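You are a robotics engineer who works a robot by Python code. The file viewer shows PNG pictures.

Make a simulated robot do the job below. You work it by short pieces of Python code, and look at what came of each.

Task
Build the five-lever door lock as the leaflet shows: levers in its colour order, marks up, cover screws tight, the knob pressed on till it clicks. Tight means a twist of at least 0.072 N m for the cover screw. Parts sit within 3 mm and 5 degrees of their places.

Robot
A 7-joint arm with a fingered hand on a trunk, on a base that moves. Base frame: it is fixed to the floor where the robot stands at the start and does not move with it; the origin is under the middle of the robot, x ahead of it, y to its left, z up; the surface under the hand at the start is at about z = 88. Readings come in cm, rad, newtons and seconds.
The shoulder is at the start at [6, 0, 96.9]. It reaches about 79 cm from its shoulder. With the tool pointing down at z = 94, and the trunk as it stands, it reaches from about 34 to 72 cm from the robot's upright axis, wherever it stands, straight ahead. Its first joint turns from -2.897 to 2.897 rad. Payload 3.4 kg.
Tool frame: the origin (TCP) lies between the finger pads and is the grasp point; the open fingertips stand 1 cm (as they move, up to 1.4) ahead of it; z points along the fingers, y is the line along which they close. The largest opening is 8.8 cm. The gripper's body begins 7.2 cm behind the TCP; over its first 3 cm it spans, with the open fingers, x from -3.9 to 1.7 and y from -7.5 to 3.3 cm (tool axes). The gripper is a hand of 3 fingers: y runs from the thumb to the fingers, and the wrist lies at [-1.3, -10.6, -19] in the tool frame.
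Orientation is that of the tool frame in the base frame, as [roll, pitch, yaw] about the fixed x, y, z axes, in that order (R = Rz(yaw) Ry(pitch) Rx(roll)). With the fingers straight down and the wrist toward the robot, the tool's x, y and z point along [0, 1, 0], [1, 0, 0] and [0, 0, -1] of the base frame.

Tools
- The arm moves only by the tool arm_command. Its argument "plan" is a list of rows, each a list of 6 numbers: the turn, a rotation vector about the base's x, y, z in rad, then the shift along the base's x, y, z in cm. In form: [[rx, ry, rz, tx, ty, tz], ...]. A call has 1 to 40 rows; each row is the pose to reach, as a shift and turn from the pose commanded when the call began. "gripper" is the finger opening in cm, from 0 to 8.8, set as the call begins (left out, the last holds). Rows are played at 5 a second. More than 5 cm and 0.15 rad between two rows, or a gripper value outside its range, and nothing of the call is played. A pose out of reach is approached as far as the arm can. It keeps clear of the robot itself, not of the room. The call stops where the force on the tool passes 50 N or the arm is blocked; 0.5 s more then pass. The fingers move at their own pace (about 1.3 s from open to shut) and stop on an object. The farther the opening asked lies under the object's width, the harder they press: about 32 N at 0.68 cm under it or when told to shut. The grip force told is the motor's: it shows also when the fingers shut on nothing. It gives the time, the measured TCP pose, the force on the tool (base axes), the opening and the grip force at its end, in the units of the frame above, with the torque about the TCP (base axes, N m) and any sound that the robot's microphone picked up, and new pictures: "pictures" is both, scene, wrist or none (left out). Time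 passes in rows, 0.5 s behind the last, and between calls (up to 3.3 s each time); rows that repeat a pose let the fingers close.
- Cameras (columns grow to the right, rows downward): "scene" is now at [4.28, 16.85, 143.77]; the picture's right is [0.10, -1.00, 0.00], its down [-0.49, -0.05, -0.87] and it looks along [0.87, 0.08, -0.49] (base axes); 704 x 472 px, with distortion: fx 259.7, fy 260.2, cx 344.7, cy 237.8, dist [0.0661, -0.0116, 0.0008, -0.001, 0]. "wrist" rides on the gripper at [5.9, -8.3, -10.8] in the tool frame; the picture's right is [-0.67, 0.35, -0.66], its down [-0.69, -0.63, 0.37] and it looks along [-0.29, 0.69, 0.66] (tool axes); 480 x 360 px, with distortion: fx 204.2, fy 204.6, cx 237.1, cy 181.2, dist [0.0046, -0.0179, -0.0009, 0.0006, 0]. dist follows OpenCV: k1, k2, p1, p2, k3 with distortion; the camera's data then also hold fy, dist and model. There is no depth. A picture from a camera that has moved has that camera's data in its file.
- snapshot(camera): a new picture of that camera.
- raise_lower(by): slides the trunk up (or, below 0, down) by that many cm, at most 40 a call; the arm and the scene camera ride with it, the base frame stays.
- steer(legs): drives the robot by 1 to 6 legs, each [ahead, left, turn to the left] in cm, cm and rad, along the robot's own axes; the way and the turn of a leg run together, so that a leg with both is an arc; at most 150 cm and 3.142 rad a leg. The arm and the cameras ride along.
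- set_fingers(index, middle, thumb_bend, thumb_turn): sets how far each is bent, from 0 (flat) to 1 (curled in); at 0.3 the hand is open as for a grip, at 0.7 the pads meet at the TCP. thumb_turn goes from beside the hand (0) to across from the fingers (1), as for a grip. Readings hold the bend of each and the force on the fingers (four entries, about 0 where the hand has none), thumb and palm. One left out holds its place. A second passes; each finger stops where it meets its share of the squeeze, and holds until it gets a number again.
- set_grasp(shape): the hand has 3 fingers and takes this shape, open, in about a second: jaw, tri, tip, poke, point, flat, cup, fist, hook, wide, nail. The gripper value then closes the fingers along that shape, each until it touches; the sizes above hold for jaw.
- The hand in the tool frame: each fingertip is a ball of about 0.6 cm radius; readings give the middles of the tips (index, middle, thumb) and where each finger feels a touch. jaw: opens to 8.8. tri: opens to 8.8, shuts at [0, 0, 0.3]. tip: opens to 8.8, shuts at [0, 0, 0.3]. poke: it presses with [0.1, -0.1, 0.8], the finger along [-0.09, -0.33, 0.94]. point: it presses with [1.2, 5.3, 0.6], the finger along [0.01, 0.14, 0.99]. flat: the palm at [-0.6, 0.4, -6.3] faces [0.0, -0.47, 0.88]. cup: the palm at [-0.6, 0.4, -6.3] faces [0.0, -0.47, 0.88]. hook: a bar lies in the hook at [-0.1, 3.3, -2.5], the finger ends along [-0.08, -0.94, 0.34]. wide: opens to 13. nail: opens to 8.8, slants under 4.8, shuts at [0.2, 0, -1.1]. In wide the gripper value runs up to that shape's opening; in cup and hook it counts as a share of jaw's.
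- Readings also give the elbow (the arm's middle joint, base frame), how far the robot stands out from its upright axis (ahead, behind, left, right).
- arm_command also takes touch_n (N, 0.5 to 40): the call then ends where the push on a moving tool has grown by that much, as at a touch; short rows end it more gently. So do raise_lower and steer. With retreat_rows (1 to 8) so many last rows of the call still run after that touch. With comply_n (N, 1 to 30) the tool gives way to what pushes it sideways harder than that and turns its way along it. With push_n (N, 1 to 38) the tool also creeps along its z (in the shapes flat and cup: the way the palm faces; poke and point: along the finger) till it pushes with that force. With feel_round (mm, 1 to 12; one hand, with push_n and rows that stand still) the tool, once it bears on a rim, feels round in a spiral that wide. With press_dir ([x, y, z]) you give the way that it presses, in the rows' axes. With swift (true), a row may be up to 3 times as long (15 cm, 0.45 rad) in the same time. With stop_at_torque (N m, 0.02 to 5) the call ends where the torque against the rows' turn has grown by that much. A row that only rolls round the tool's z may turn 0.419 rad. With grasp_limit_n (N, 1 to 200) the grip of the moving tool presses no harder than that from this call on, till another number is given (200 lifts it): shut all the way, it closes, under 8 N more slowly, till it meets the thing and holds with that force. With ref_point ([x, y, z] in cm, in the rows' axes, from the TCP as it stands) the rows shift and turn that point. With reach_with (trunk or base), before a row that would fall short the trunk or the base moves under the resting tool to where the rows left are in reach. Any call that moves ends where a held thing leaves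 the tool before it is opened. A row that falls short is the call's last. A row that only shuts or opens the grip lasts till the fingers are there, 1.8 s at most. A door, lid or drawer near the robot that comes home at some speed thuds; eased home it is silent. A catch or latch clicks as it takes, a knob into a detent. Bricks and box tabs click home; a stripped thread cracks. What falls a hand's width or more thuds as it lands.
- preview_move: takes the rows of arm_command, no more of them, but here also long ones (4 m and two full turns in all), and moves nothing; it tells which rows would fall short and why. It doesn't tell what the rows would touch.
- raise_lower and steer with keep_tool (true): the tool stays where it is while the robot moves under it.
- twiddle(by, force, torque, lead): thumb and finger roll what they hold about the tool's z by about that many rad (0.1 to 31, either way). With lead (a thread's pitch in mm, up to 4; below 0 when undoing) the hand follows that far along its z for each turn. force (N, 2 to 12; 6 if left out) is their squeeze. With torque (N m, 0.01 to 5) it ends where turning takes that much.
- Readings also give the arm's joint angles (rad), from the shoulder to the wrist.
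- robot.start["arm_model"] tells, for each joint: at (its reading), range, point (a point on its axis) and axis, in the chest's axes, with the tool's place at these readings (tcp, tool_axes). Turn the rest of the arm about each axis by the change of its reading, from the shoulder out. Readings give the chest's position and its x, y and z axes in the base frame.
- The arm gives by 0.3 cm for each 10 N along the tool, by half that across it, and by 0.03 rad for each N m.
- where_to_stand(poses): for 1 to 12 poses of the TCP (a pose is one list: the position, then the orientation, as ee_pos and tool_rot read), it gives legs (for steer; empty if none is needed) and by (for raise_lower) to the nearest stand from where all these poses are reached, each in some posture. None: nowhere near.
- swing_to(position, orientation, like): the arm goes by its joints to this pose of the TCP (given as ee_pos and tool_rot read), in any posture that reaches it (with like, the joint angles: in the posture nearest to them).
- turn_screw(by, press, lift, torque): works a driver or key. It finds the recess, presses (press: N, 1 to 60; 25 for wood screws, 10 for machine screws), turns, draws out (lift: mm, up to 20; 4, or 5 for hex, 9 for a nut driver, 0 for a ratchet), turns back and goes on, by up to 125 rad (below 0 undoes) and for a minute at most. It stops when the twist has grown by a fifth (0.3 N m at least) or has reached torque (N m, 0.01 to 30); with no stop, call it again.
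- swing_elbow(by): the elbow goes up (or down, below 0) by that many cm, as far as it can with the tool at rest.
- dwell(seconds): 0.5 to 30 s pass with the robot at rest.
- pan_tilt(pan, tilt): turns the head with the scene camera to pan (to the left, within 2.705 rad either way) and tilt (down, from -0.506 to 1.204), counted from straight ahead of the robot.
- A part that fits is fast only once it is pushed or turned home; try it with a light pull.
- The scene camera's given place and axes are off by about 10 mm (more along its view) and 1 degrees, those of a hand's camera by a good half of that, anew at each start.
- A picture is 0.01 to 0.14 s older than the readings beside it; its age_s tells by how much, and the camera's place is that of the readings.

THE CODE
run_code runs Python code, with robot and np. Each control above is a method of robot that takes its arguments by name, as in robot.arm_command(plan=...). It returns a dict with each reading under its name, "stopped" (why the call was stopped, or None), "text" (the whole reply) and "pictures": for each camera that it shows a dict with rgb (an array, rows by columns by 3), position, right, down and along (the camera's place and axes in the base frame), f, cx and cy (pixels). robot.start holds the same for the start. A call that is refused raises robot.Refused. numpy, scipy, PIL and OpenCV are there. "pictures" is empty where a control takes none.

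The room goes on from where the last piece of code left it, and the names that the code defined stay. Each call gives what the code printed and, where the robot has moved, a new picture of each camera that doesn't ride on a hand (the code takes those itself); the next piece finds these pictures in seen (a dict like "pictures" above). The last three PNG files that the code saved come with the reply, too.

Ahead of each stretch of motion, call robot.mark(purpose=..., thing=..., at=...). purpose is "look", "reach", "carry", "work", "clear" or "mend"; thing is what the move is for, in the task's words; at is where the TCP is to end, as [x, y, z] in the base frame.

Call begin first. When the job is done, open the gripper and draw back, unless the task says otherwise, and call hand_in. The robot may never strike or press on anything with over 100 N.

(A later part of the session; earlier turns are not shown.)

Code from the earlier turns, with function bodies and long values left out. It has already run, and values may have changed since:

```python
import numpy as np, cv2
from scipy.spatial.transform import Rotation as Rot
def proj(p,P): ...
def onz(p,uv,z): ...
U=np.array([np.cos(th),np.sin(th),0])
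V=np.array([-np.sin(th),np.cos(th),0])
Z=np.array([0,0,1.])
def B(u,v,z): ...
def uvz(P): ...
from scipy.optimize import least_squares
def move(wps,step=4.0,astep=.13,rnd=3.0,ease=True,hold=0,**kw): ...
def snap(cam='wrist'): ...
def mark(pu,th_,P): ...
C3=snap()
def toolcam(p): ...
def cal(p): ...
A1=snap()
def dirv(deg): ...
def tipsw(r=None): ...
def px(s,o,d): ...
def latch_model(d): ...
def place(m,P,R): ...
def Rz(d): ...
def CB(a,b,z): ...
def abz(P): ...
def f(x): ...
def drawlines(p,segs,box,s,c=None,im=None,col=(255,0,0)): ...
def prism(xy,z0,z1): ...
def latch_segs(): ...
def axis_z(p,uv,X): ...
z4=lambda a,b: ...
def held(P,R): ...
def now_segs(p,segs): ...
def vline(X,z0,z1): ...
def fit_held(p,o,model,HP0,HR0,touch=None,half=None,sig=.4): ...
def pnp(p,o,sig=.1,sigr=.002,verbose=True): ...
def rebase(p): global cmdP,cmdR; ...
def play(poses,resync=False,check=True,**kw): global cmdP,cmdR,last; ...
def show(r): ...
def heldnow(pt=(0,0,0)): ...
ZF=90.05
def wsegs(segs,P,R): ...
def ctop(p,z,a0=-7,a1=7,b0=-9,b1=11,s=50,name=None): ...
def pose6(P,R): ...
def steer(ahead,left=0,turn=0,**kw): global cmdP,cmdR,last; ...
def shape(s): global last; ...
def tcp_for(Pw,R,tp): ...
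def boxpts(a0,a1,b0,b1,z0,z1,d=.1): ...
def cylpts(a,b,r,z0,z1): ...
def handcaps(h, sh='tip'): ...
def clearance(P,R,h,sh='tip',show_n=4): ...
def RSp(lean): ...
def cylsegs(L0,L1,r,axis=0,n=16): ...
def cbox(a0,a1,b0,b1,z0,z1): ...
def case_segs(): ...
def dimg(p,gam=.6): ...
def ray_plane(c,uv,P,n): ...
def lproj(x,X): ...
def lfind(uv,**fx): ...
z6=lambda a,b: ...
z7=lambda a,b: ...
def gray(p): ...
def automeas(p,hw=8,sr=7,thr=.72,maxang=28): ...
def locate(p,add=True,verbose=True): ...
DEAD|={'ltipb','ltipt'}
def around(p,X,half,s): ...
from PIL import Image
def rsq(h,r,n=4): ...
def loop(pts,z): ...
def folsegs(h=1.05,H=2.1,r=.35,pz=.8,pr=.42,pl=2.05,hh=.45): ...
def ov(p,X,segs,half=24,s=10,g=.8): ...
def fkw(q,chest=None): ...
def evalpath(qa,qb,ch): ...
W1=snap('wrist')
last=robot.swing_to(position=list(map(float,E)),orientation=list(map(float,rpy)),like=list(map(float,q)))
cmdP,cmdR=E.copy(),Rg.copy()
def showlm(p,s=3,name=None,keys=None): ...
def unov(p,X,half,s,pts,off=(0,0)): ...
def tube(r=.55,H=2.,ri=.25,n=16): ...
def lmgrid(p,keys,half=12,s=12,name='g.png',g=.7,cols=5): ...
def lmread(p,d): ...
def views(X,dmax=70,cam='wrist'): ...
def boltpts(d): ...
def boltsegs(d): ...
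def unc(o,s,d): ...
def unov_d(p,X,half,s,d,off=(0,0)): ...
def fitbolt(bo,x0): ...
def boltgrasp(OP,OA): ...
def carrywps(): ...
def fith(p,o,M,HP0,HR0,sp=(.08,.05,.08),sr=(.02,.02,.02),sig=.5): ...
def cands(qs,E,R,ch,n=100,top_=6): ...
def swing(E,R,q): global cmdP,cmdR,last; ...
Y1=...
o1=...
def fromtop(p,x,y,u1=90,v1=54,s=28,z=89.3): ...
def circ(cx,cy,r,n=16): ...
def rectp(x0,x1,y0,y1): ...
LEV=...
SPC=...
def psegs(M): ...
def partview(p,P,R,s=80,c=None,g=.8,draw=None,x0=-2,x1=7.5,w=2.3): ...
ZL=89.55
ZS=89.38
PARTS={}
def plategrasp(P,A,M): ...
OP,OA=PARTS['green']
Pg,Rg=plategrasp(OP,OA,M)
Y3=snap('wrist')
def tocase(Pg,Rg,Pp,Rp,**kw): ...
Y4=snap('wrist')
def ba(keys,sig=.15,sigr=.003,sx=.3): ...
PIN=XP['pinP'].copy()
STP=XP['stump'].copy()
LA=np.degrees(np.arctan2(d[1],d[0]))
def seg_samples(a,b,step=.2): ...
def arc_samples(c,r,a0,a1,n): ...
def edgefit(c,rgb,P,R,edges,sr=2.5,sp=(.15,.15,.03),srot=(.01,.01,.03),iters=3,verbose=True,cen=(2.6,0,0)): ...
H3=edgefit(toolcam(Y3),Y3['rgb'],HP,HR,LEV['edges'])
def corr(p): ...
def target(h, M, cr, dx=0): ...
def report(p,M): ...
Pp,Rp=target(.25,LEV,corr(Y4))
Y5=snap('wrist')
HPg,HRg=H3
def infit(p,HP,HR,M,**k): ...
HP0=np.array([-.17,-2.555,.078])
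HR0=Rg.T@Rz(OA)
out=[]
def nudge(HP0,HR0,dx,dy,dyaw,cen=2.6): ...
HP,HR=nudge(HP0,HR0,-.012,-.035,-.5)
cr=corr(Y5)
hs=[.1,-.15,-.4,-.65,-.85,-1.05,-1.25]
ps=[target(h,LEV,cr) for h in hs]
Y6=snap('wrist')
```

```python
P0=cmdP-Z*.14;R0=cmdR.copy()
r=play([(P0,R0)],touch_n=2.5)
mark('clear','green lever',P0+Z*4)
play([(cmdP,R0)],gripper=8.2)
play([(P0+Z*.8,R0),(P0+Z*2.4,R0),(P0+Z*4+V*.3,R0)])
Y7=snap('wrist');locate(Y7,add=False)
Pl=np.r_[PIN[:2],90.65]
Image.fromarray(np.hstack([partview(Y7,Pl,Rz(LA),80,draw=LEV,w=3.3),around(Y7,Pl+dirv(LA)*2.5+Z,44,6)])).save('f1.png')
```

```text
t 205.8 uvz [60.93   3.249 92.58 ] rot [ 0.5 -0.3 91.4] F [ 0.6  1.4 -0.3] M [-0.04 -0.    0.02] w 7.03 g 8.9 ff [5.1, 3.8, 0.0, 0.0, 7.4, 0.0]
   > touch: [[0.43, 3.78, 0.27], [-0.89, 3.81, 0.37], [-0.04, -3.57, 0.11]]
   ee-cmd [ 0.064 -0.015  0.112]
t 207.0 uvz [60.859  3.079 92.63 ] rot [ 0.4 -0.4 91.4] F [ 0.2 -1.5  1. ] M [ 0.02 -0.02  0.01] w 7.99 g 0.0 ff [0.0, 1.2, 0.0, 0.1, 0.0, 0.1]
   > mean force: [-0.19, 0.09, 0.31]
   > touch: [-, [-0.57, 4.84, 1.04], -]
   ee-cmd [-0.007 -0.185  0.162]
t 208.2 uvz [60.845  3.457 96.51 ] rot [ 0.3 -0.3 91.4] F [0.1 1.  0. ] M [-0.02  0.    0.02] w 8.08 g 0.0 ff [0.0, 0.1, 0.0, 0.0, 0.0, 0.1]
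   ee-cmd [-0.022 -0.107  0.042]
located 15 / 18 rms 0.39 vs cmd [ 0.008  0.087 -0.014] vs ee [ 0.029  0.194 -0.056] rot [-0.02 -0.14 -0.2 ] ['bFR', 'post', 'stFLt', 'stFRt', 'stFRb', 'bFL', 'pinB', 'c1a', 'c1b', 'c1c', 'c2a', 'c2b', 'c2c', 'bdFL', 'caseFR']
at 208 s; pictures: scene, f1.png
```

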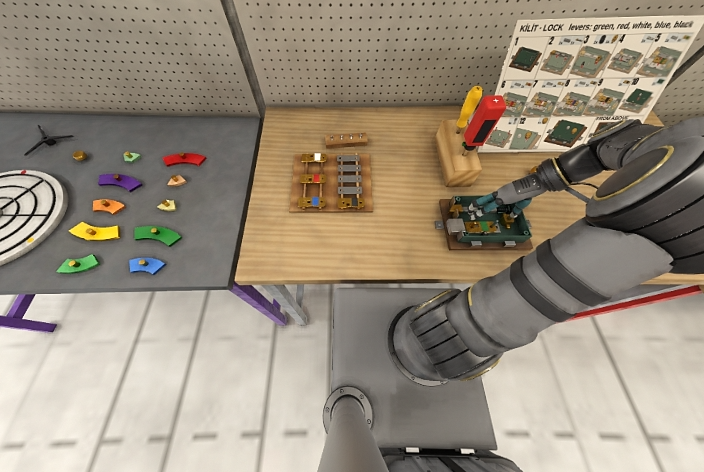

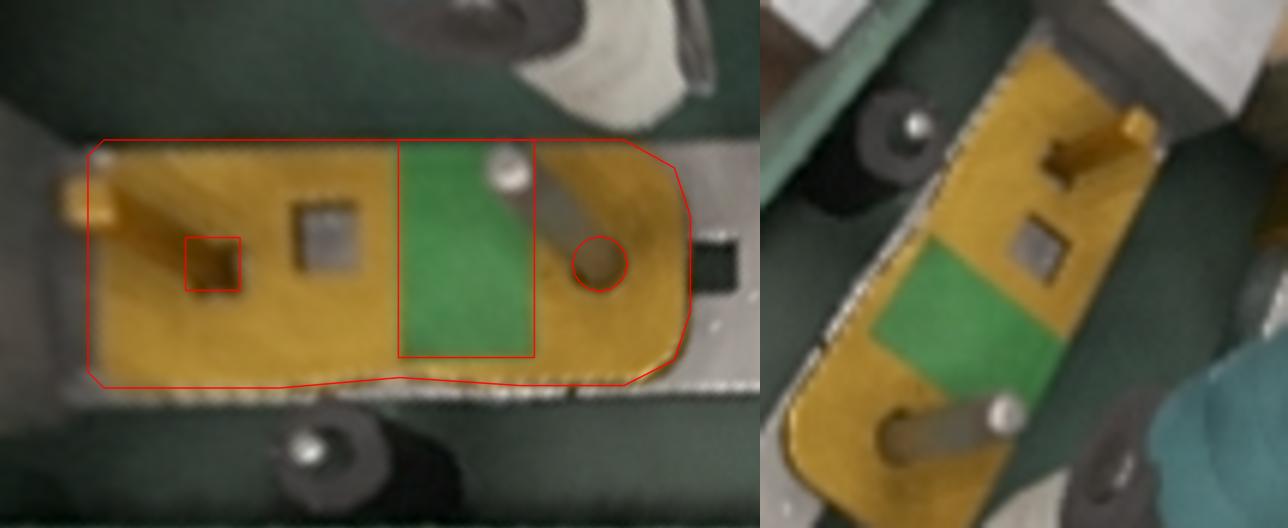

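```python
DEAD|={'btl','stump'}
SPC['edges']=seg_samples((2.6,-1.22),(5.5,-1.22),.2)+seg_samples((-.5,1.24),(5.5,1.24),.25)+arc_samples((4.8,0),.38,0,337,16)+arc_samples((0,0),.38,0,130,7)
SPC['edges_all']=seg_samples((-.6,-1.22),(5.5,-1.22),.25)+seg_samples((-.6,1.24),(5.5,1.24),.25)+arc_samples((4.8,0),.38,0,337,16)+arc_samples((0,0),.38,0,337,16)+seg_samples((5.8,-.9),(5.8,.9))+seg_samples((-1.02,-.9),(-1.02,.9))
def flatfit(p,P,A,edges,**k):
    P2,R2=edgefit(cal(p),p['rgb'],P,Rz(A),edges,sp=(.3,.3,.003),srot=(.0008,.0008,.04),**k);x=R2[:,0];return P2,np.degrees(np.arctan2(x@V,x@U))
ims=[]
for i in range(1,5):
    Lh=onz(cal(Y1),o1['s%dL'%i],ZS);P=Lh-dirv(91)*4.8
    res=[]
    for p in (W1,A1):
        if p is W1 and i==4: continue
        a=flatfit(p,P,91,SPC['edges_all'],sr=3,verbose=False);res.append(a);print(i,uvz(a[0]),round(a[1],2),'from Y1',uvz(P))
    A=np.mean([a[1] for a in res]);PARTS['s%d'%i]=(Lh-dirv(A)*4.8,A)
    ims.append(partview(A1,res[-1][0],Rz(res[-1][1]),70,draw=SPC,w=1.8))
Pk=B(69.1,33.85,ZL);a=flatfit(C3,Pk,91,LEV['edges'],sr=2);print(uvz(a[0]),a[1]);PARTS['black']=a
ims.append(partview(C3,a[0],Rz(a[1]),70,draw=LEV,w=1.8));ims.append(partview(W1,a[0],Rz(a[1]),70,draw=LEV,w=1.8))
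Image.fromarray(np.vstack([np.hstack(ims[i:i+2]) for i in (0,2,4)])).save('f1.png')
```

```text
1 [73.385 34.24  89.38 ] 91.04 from Y1 [73.389 34.204 89.38 ]
1 [73.363 34.152 89.379] 90.85 from Y1 [73.389 34.204 89.38 ]
2 [77.371 34.315 89.38 ] 90.82 from Y1 [77.409 34.252 89.38 ]
2 [77.367 34.216 89.379] 90.93 from Y1 [77.409 34.252 89.38 ]
3 [81.347 34.382 89.38 ] 90.86 from Y1 [81.38 34.34 89.38]
3 [81.373 34.297 89.379] 91.03 from Y1 [81.38 34.34 89.38]
4 [85.216 34.626 89.379] 90.72 from Y1 [85.29 34.73 89.38]
edgefit n 59 / 59 med 0.23 d [-0.132  0.097 -0.   ] [0.   0.   0.19]
[69.014 33.716 89.55 ] 91.19492414725855
at 208 s; pictures: f1.png
```

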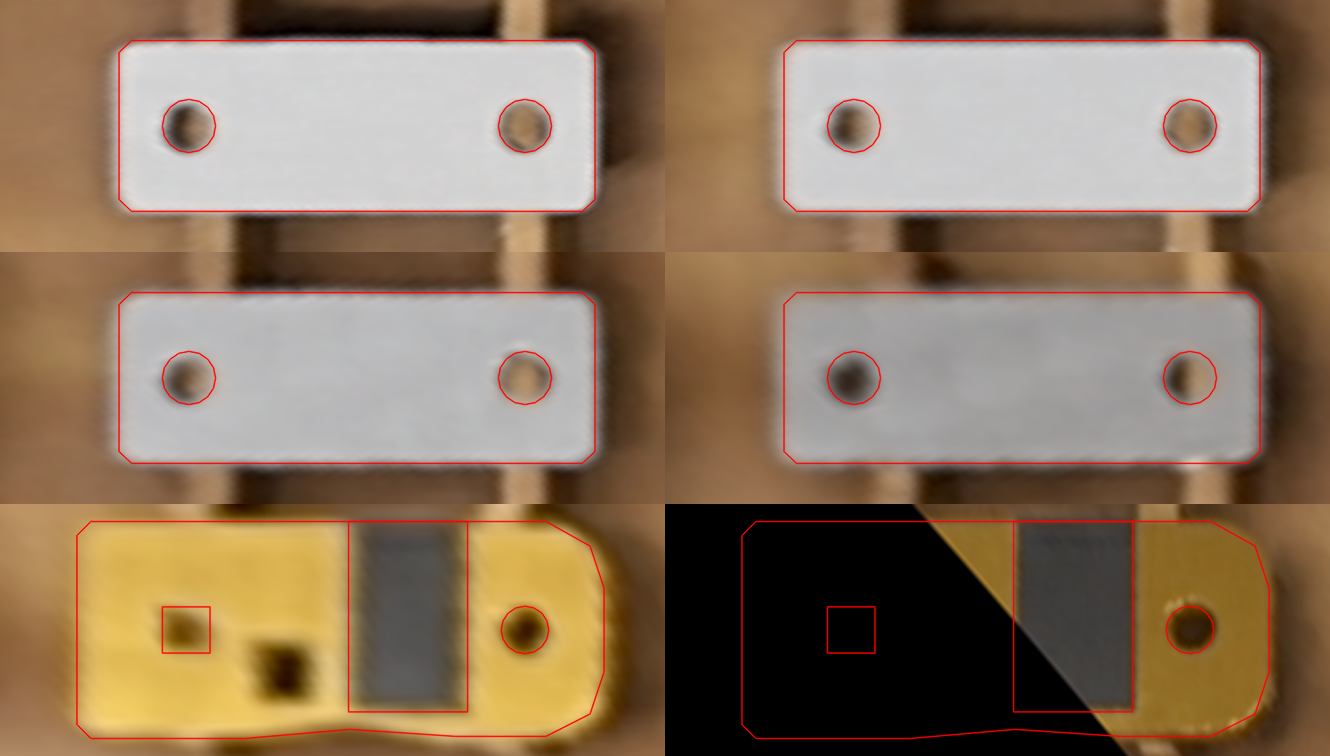

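```python
SPC.update(x0=-1.02,x1=5.84,D=4.82,t=.14)
def reach(name,M,label,op):
    global Pg,Rg,OP,OA,YH
    OP,OA=PARTS[name];Pg,Rg=plategrasp(OP,OA,M)
    mark('reach',label,Pg)
    w=[(np.r_[cmdP[:2],max(cmdP[2],96.3)]+V*.3,cmdR)] if cmdP[2]<96 else []
    move(w+[(B(66,20,98),Rg),(Pg+Z*5-V*1,Rg),(Pg+Z*1.3,Rg)],step=4.8,rnd=4,gripper=op)
    YH=snap('wrist');YH['fix']=YH['cmd']
    a=flatfit(YH,OP,OA,M['edges']);OP,OA=a[0],(a[1]+OA)/2
    Image.fromarray(partview(YH,OP,Rz(OA),100,draw=M)).save('f1.png');print(last['fingertips'],last['joint angles'])
reach('s1',SPC,'spacer',7.9)
```

```text
t 211.5 uvz [73.208 36.715 90.95 ] rot [ 0.5 -0.4 90.9] F [-0.  -0.1  0.7] M [-0.02 -0.02  0.  ] w 7.76 g 0.0 ff [0.1, 0.0, 0.0, 0.0, 0.0, 0.1]
   ee-cmd [-0.037  0.076  0.09 ]
edgefit n 61 / 61 med 0.17 d [-0.124 -0.012 -0.   ] [-0.    0.    0.13]
[[0.47, 4.47, 0.25], [-0.9, 4.57, 0.26], [0.0, -4.62, 0.23]] [0.386, 0.604, 0.595, 1.778, 0.456, 0.826, -1.777]
at 212 s; pictures: scene, f1.png
```

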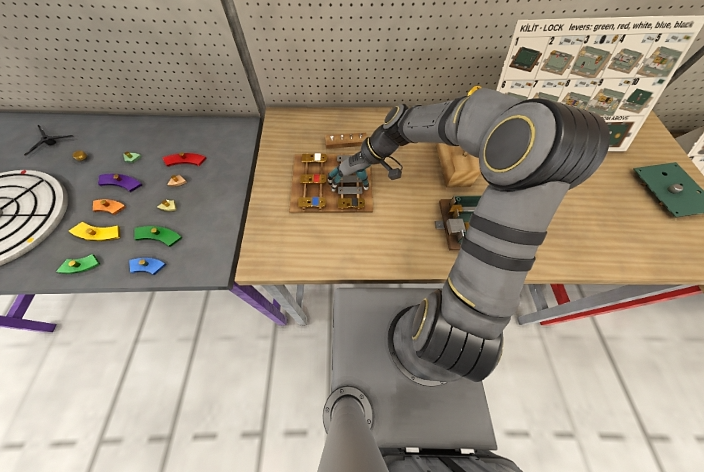

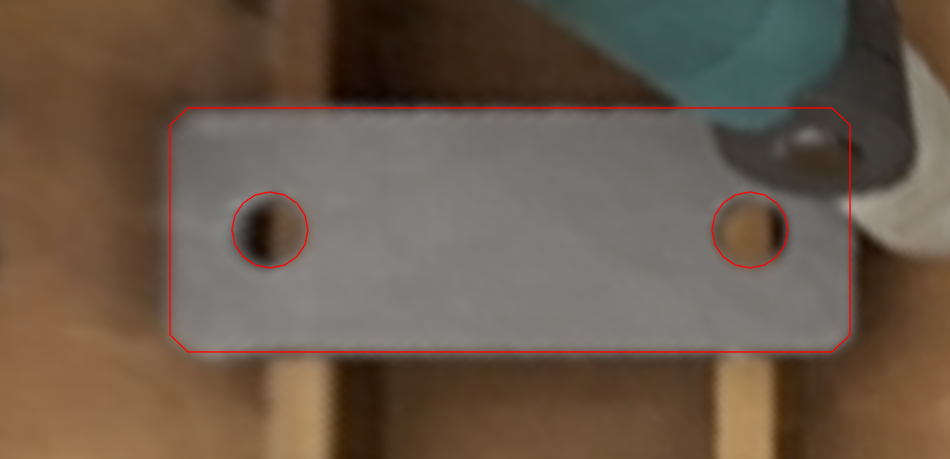

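```python
def grip(M,w):
    global Pg,Rg,HP,HR,YG
    Pg,Rg=plategrasp(OP,OA,M);Pg=Pg-Z*.03
    play([(Pg+Z*.65,Rg),(Pg+Z*.18,Rg),(Pg,Rg)])
    play([(Pg,Rg)],gripper=w,grasp_limit_n=9)
    YG=snap('wrist');YG['fix']=YG['cmd']
    HR=Rg.T@Rz(OA);HP=Rg.T@(OP-Pg)
    HP,HR=infit(YG,HP,HR,M);print(HP,last['fingertips'],last['touch'])
    Image.fromarray(partview(YG,HP,HR,100,c=toolcam(YG),draw=M)).save('f1.png')
grip(SPC,5.9)
```

```text
t 212.4 uvz [73.181 36.507 89.63 ] rot [ 0.5 -0.4 90.9] F [-0.3  0.1 -0.1] M [ 0.01 -0.   -0.02] w 7.76 g 0.0 ff [0.0, 0.0, 0.0, 0.0, 0.0, 0.0]
   ee-cmd [-0.08  -0.008  0.1  ]
t 213.8 uvz [73.181 36.507 89.62 ] rot [ 0.5 -0.4 90.9] F [-0.  -0.1  0.3] M [ 0.01 -0.01  0.01] w 6.37 g 8.7 ff [5.6, 3.1, 0.0, 0.1, 8.7, 0.1]
   > mean force: [0.01, -0.11, -0.33]
   > touch: [[0.45, 3.44, 0.11], [-0.88, 3.41, 0.35], [-0.06, -3.34, 0.1]]
   ee-cmd [-0.08  -0.008  0.09 ]
edgefit n 59 / 61 med 0.31 d [ 0.094 -0.11  -0.001] [0.01 0.01 0.83]
[-0.248 -2.345  0.13 ] [[0.56, 3.83, 0.27], [-0.87, 3.87, 0.32], [-0.05, -3.66, 0.22]] [[0.45, 3.44, 0.11], [-0.88, 3.41, 0.35], [-0.06, -3.34, 0.1]]
at 214 s; pictures: scene, f1.png
```

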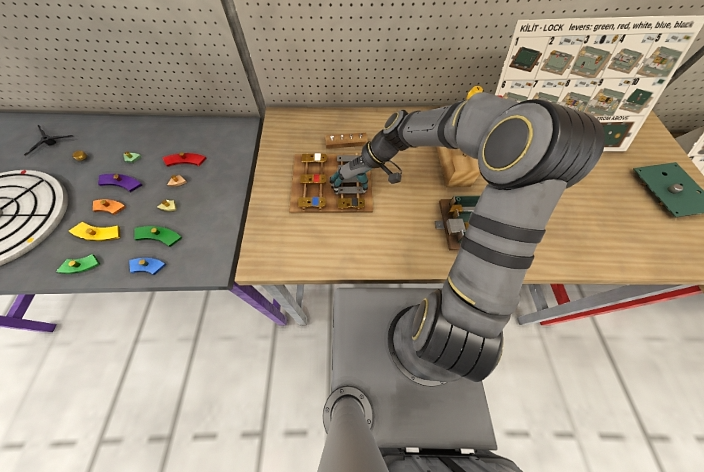

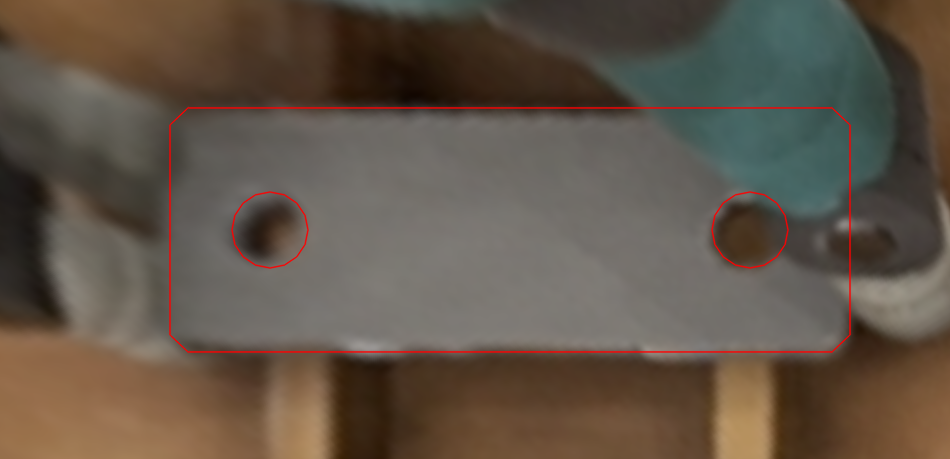

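```python
def infit(p,HP,HR,M,roll=None,**k):
    roll=roll or (.1 if M is SPC else .0008)
    return edgefit(toolcam(p),p['rgb'],HP,HR,M['edges'],sp=(.15,.15,.004),srot=(roll,.0008,.03),**k)
HP,HR=infit(YG,HP,HR,SPC)
CR=corr(Y6)
def carry(M,label,h=.35):
    global YC,HP,HR
    Pp,Rp=target(h,M,CR)
    mark('carry',label,Pp-Z*1.6)
    move([(Pg+Z*4.5,Rg),(B(66,22,98),Rp),(np.r_[Pp[:2],96.6]+V*.6,Rp),(Pp,Rp)],step=4.8,rnd=4)
    YC=snap('wrist');locate(YC,add=False);HP,HR=infit(YC,HP,HR,M);report(YC,M);print(last['touch'])
    Image.fromarray(partview(YC,HP,HR,100,c=toolcam(YC),draw=M)).save('f1.png')
carry(SPC,'spacer')
```

```text
edgefit n 60 / 61 med 0.28 d [-0.001 -0.004 -0.   ] [ 2.12  0.01 -0.48]
t 216.6 uvz [60.902  2.919 94.02 ] rot [ 0.1 -0.5 90.4] F [ 0.5  0.1 -0.7] M [0.04 0.   0.  ] w 5.72 g 1.5 ff [3.0, 0.1, 0.1, 0.0, 3.1, 0.0]
   > touch: [[0.61, 3.6, -0.94], -, [0.12, -3.11, 0.08]]
   ee-cmd [ 0.032 -0.11   0.03 ]
located 13 / 13 rms 0.45 vs cmd [ 0.029 -0.037 -0.063] vs ee [-0.002  0.073 -0.092] rot [-0.03 -0.29 -0.14] ['bFR', 'post', 'stFRt', 'bFL', 'pinB', 'c1a', 'c1b', 'c1c', 'c2a', 'c2b', 'c2c', 'bdFL', 'caseFR']
edgefit n 49 / 61 med 0.22 d [ 0.276 -0.156  0.   ] [-8.16  0.   -1.92]
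pivot hole - pin [0.128 0.051 0.358]  stump hole - stump [0.288 0.017 1.162]
[[0.61, 3.6, -0.94], None, [0.12, -3.11, 0.08]]
at 217 s; pictures: scene, f1.png
```

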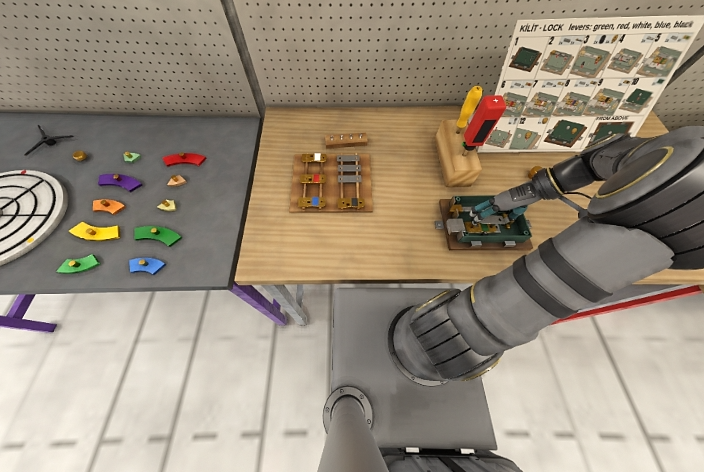

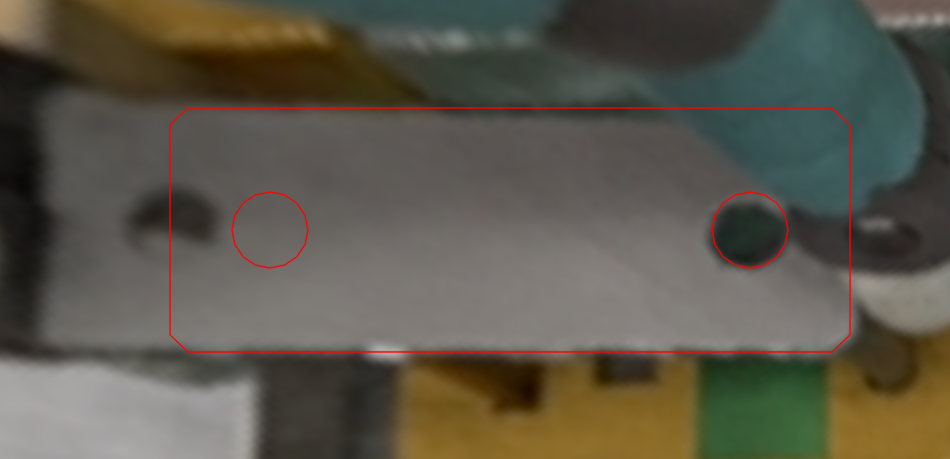

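```python
print(last['text'])
im=drawlines(dimg(YC,.8),[],(185,155,295,290),8);Image.fromarray(im).save('f1.png')
im=drawlines(dimg(YG,.8),[],(185,155,295,290),8);Image.fromarray(im).save('f2.png')
```

```text
time_s: 216.6
ee_pos: [59.47, 13.45, 94.02]
tool_rot: [3.135, 0.004, -2.96]
ft_force: [0.5, 0.2, -0.7]
wrist_torque: [0.04, 0.01, 0.0]
width: 5.72
grip_force: 1.5
shape: jaw
bend: [0.42, 0.44, 0.45, 0.99]
finger forces: [3.0, 0.1, 0.1, 0.0, 3.1, 0.0]
fingertips: [[0.49, 3.74, 0.38], [-0.89, 3.49, 0.29], [-0.02, -3.63, 0.2]]
touch: [[0.61, 3.6, -0.94], -, [0.12, -3.11, 0.08]]
joint angles: [1.066, 0.463, 0.314, 1.785, 0.33, 1.391, -2.461]
elbow: [39.49, 16.37, 129.01]
joints allow a turn about the tool's z of: [2.094, -1.745]
trunk travel left (down, up): [-54.5, 4.5]
robot x, y, heading: [23.49, 26.0, 0.182]
stands out: [39.4, 27.8, 26.5, 35.5]
chest position: [23.48, 25.66, 107.14]
chest axes: [[0.9836, 0.1804, 0.0004], [-0.1804, 0.9836, 0.0], [-0.0004, -0.0001, 1.0]]
head pan, tilt: [0.002, 1.1]
at 217 s; pictures: f1.png, f2.png
```

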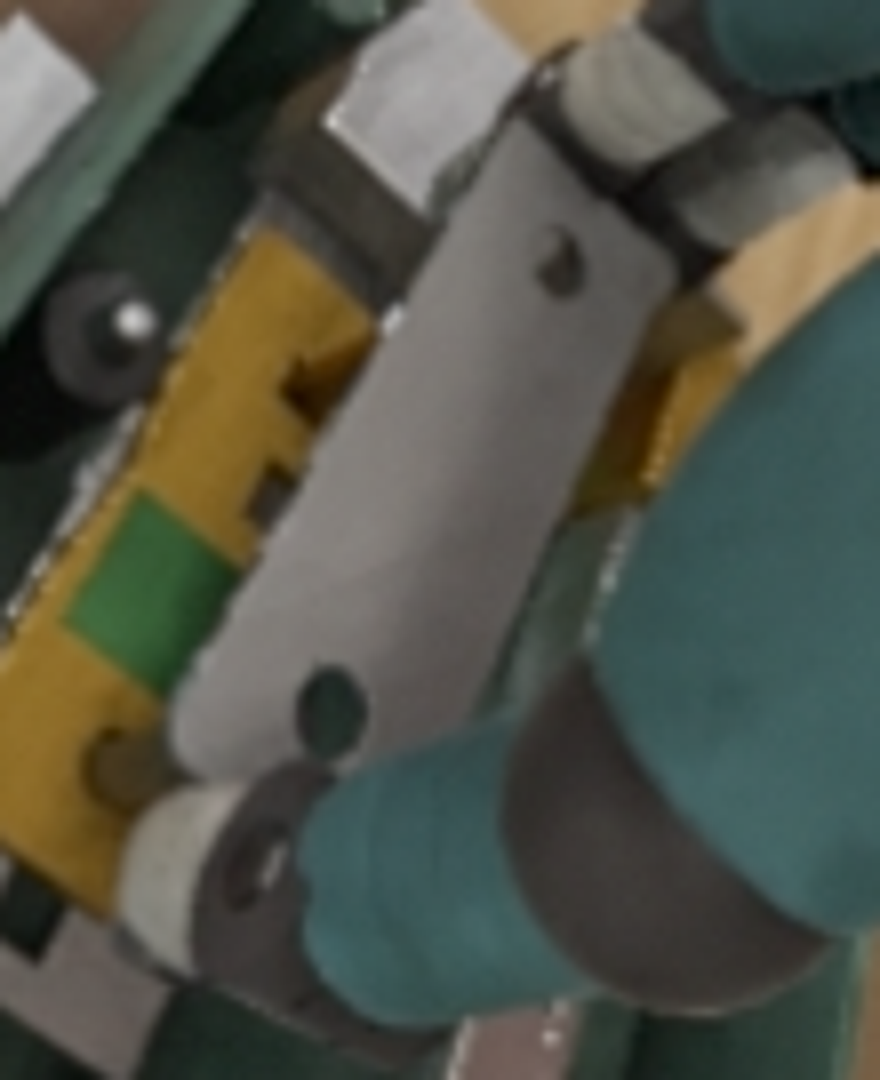

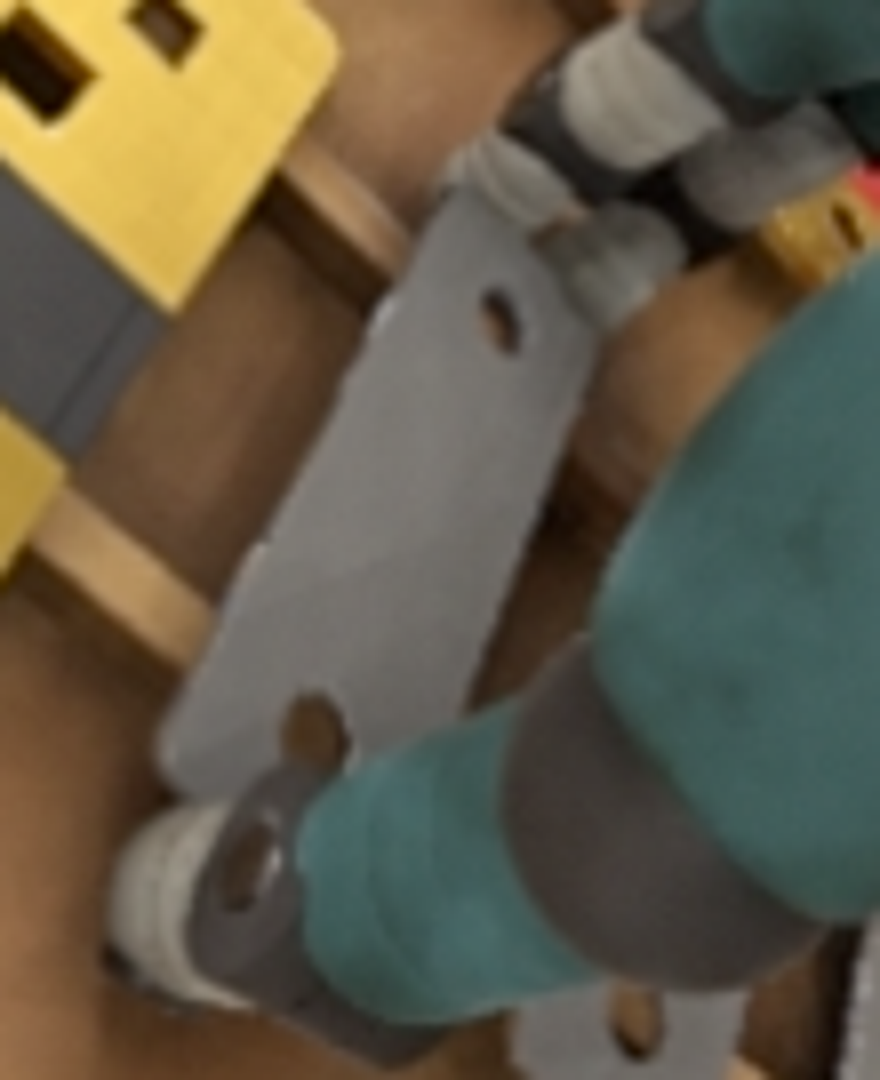

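```python
oh=unc((185,155),8,dict(P=(332,712),S=(557,259),cLn=(520,113),cLf=(688,268),cRn=(157,755)))
SM=dict(P=(0,0,0),S=(4.82,0,0),cLn=(5.84,1.22,0),cLf=(5.84,-1.22,0),cRn=(-1.02,1.22,0))
def fit6(p,oh,SM,HP0,HR0,touch,M):
    def f(x):
        Rh=HR0@Rot.from_rotvec(x[3:]).as_matrix();P=HP0+x[:3];e=[(proj(toolcam(p),P+Rh@np.array(SM[k]))-oh[k])/(.4 if len(k)==1 else 1.) for k in oh]
        for t in touch:
            l=Rh.T@(np.array(t)-P);e.append([(l[2]+M['t']/2)/.08,(l[0]-(M['x1'] if l[0]>2 else M['x0']))/.12])
        return np.concatenate(e)
    s=least_squares(f,np.zeros(6));print(np.round(s.fun,1));return HP0+s.x[:3],HR0@Rot.from_rotvec(s.x[3:]).as_matrix()
HP,HR=fit6(YC,oh,SM,HP,HR,[t for t in last['touch'] if t],SPC)
print(HP,np.round(HR,3))
ed=seg_samples((1.4,-1.22),(5.5,-1.22),.2)+seg_samples((-.5,1.24),(5.5,1.24),.25)+arc_samples((4.82,0),.38,0,337,16)+arc_samples((0,0),.38,0,337,14)+seg_samples((5.84,-.9),(5.84,.9))
HP2,HR2=edgefit(toolcam(YC),YC['rgb'],HP,HR,ed,sp=(.1,.1,.02),srot=(.05,.01,.02))
Image.fromarray(np.vstack([partview(YC,HP,HR,100,c=toolcam(YC),draw=SPC),partview(YC,HP2,HR2,100,c=toolcam(YC),draw=SPC)])).save('f1.png')
report(YC,SPC)
Rw=YC['fix'][1]@HR;print('pitch',np.degrees(np.arcsin(Rw[2,0])),'roll',np.degrees(np.arcsin(Rw[2,1])))
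Rw=YC['fix'][1]@HR2;print('pitch',np.degrees(np.arcsin(Rw[2,0])),'roll',np.degrees(np.arcsin(Rw[2,1])))
```

```text
[ 0.5  0.5  0.8  0.6 -0.8 -1.5 -1.2 -0.5 -0.8 -1.2  0.2  0.2  0.4  0.7]
[-0.128 -2.179 -0.104] [[ 0.043  0.999  0.001]
 [ 0.987 -0.043 -0.152]
 [-0.152  0.008 -0.988]]
edgefit n 83 / 83 med 0.32 d [-0.003  0.009 -0.016] [ 2.93  0.2  -0.02]
pivot hole - pin [-0.044 -0.06   0.602]  stump hole - stump [-0.228 -0.157  2.176]
pitch 9.215923154985491 roll -0.7416857601723789
pitch 9.01614965681348 roll 2.155006392447917
at 217 s; pictures: f1.png
```

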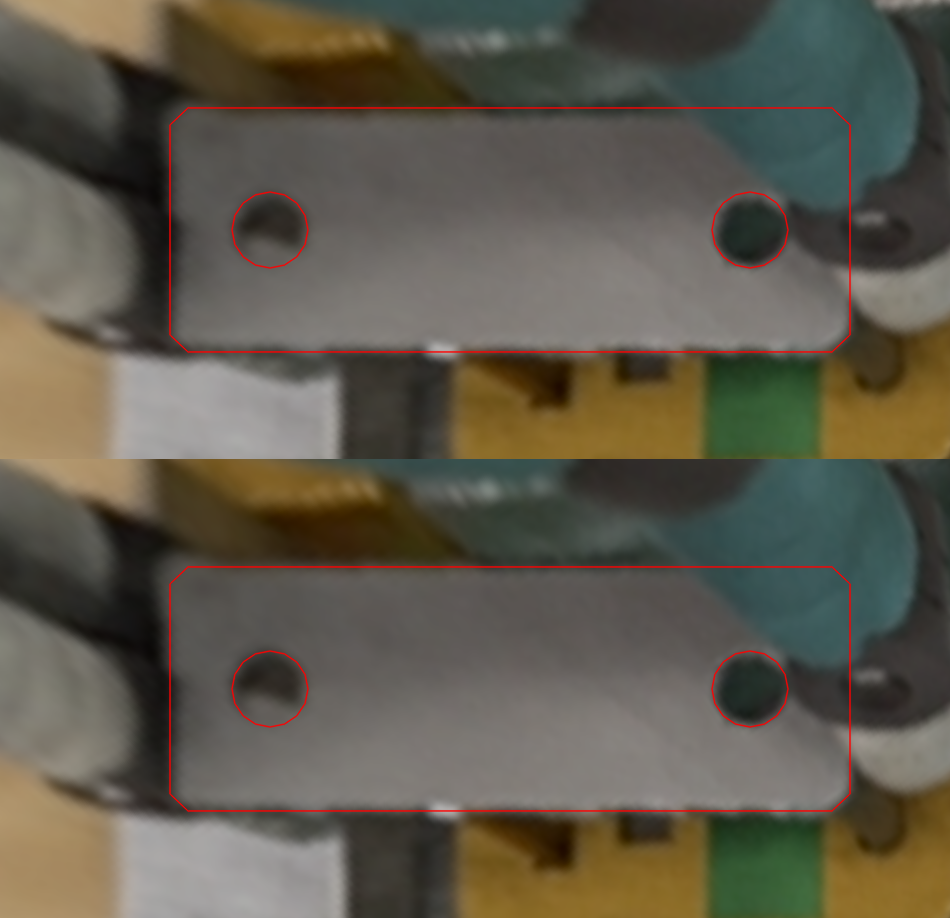

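```python
HP,HR=HP2,HR2
cr=corr(YC)
ps=[target(h,SPC,cr,dx=.03) for h in (.35,.2,0,-.25,-.55,-.9,-1.25)]
mark('carry','spacer',ps[-1][0]-Z*.5)
r=play(ps,touch_n=2)
YD=snap('wrist');locate(YD,add=False);print(last['touch'])
HP3,HR3=edgefit(toolcam(YD),YD['rgb'],HP,HR,ed,sp=(.1,.1,.02),srot=(.05,.01,.02))
report(YD,SPC)
Image.fromarray(partview(YD,HP,HR,100,c=toolcam(YD),draw=SPC)).save('f1.png')
```

```text
t 218.8 uvz [61.118  2.992 92.42 ] rot [ 0.1 -0.5 88.4] F [-0.5 -0.8 -1.2] M [-0.01  0.    0.02] w 5.73 g 0.9 ff [1.4, 0.0, 0.0, 0.1, 1.5, 0.0]
   > touch: [[0.57, 3.57, -0.99], -, [0.0, -3.08, 0.05]]
   ee-cmd [ 0.112 -0.133  0.134]
located 13 / 13 rms 0.52 vs cmd [-0.009  0.015 -0.015] vs ee [-0.121  0.148 -0.149] rot [ 0.04 -0.24 -0.05] ['bFR', 'post', 'stFRt', 'bFL', 'pinB', 'rkFR', 'c1a', 'c1b', 'c1c', 'c2a', 'c2b', 'c2c', 'bdFL']
[[0.57, 3.57, -0.99], None, [0.0, -3.08, 0.05]]
edgefit n 78 / 83 med 0.21 d [ 0.027 -0.074 -0.002] [-1.33 -0.04  0.19]
pivot hole - pin [-0.033  0.083 -1.065]  stump hole - stump [-0.041 -0.009  0.498]
at 219 s; pictures: scene, f1.png
```

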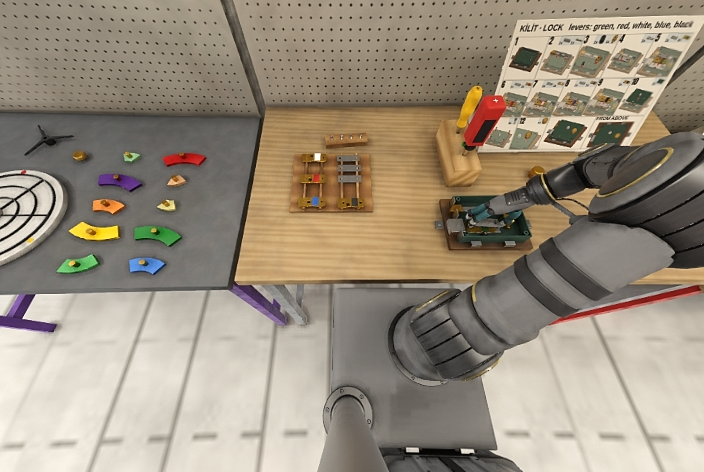

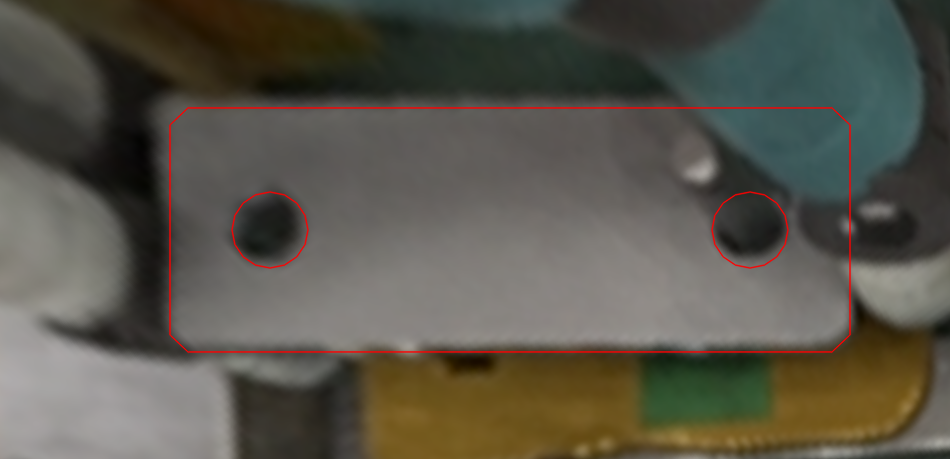

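```python
P0=cmdP.copy();R0=cmdR.copy()
r=play([(P0-Z*.3,R0),(P0-Z*.56,R0)],touch_n=2)
YD=snap('wrist');im1=partview(YD,HP,HR,80,c=toolcam(YD),draw=SPC,w=3.3);print(last['touch'])
Image.fromarray(im1).save('f1.png')
```

```text
t 220.0 uvz [60.882  2.922 91.68 ] rot [ 0.1 -0.5 88.4] F [ 0.6 -0.8  0. ] M [ 0.01 -0.01 -0.02] w 5.73 g 0.1 ff [1.4, 0.0, 0.0, 0.0, 1.4, 0.0]
   > touch: [[0.56, 3.62, -0.98], -, [-0.04, -3.08, -0.01]]
   ee-cmd [-0.124 -0.203 -0.046]
[[0.56, 3.62, -0.98], None, [-0.04, -3.08, -0.01]]
at 220 s; pictures: scene, f1.png
```

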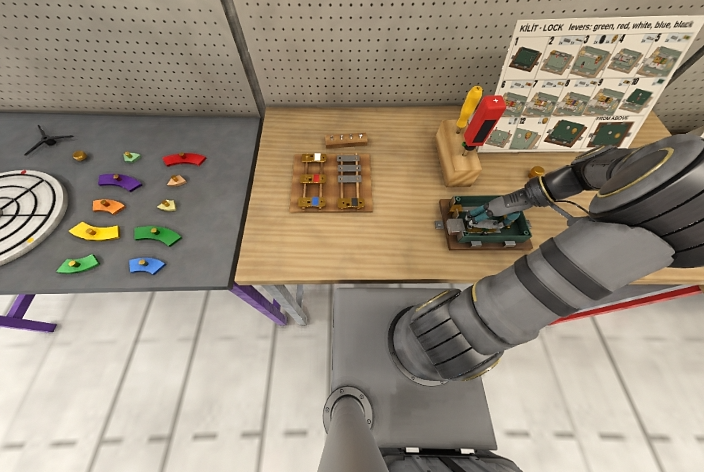

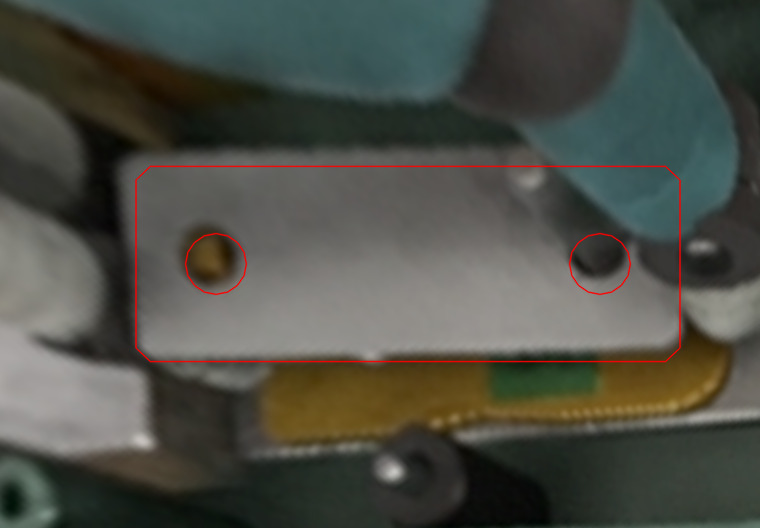

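```python
mark('clear','spacer',cmdP+Z*4)
play([(cmdP,cmdR)],gripper=7.0)
YE=snap('wrist');locate(YE,add=False);print(last['touch'],last['fingertips'])
def seatview(p,z,M,name='f1.png'):
    Pl=np.r_[PIN[:2],z]
    Image.fromarray(np.hstack([partview(p,Pl,Rz(LA),80,draw=M,w=3.3),around(p,Pl+dirv(LA)*2.5+Z*.5,66,4)])).save(name)
seatview(YE,90.76,SPC)
```

```text
t 221.2 uvz [60.863  2.926 91.69 ] rot [ 0.1 -0.5 88.3] F [-0.1 -0.5  0. ] M [ 0.03 -0.01  0.03] w 6.71 g 0.1 ff [0.0, 0.0, 0.0, 0.1, 0.1, 0.0]
   > mean force: [0.19, 0.09, -0.04]
   ee-cmd [-0.143 -0.2   -0.036]
located 12 / 12 rms 0.63 vs cmd [-0.097  0.038  0.004] vs ee [0.046 0.238 0.04 ] rot [ 0.02 -0.29 -0.08] ['post', 'stFRt', 'bFL', 'pinB', 'rkFR', 'c1a', 'c1b', 'c1c', 'c2a', 'c2b', 'c2c', 'bdFL']
Traceback (most recent call last):
  File "code144", line 3, in <module>
    YE=snap('wrist');locate(YE,add=False);print(last['touch'],last['fingertips'])
                                                ~~~~^^^^^^^^^
KeyError: 'touch'
at 221 s; pictures: scene
```

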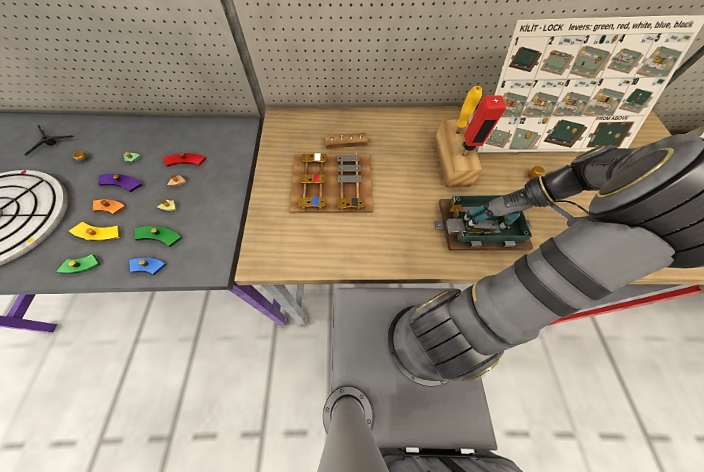

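```python
def seatview(p,z,M,name='f1.png'):
    Pl=np.r_[PIN[:2],z]
    Image.fromarray(np.hstack([partview(p,Pl,Rz(LA),80,draw=M,w=3.3),around(p,Pl+dirv(LA)*2.5+Z*.5,66,4)])).save(name)
seatview(YE,90.76,SPC);print(last['fingertips'])
```

```text
[[0.45, 4.26, 0.33], [-0.88, 4.09, 0.28], [-0.01, -4.25, 0.25]]
at 221 s; pictures: f1.png
```

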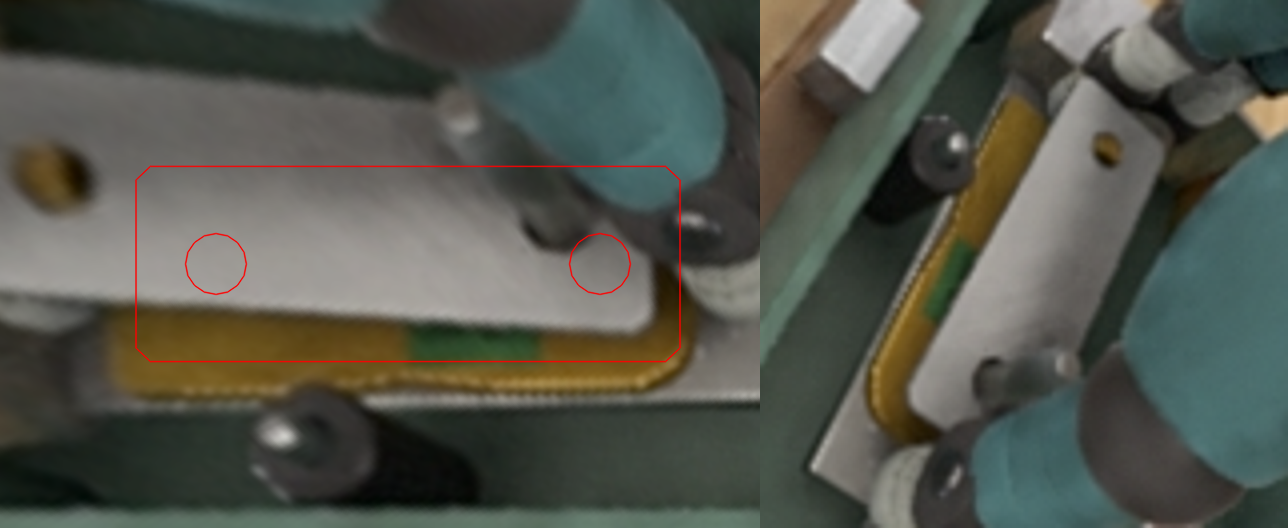

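```python
im=drawlines(dimg(YE,.8),[],(185,155,295,290),8)
stp=cbox(-1.94-.23,-1.94+.23,4.04-.23,4.04+.23,92.6,92.61)
im2=drawlines(YE,stp+wsegs(tube(.275,3.36,.17),np.r_[PIN[:2],ZF],np.eye(3)),(185,155,295,290),8,im=im.copy(),col=(0,255,255))
Image.fromarray(im2).save('f1.png')
Image.fromarray(drawlines(dimg(YE,.8),[],(240,172,272,204),28)).save('f2.png')
Image.fromarray(around(Y7,STP,12,36)).save('f3.png')
```

```text
Traceback (most recent call last):
  File "code146", line 3, in <module>
    im2=drawlines(YE,stp+wsegs(tube(.275,3.36,.17),np.r_[PIN[:2],ZF],np.eye(3)),(185,155,295,290),8,im=im.copy(),col=(0,255,255))
                     ~~~^~~~~~~~~~~~~~~~~~~~~~~~~~~~~~~~~~~~~~~~~~~~~~~~~~~~~~~
ValueError: operands could not be broadcast together with shapes (12,2,3) (48,2,3)
at 221 s; pictures: none, as the robot has not moved
```

```python
im2=drawlines(YE,list(stp)+list(wsegs(tube(.275,3.36,.17),np.r_[PIN[:2],ZF],np.eye(3))),(185,155,295,290),8,im=im.copy(),col=(0,255,255))
Image.fromarray(im2).save('f1.png')
Image.fromarray(np.hstack([drawlines(dimg(YE,.8),[],(244,176,268,200),28),around(Y7,STP,12,28)])).save('f2.png')
```

```text
at 221 s; pictures: f1.png, f2.png
```

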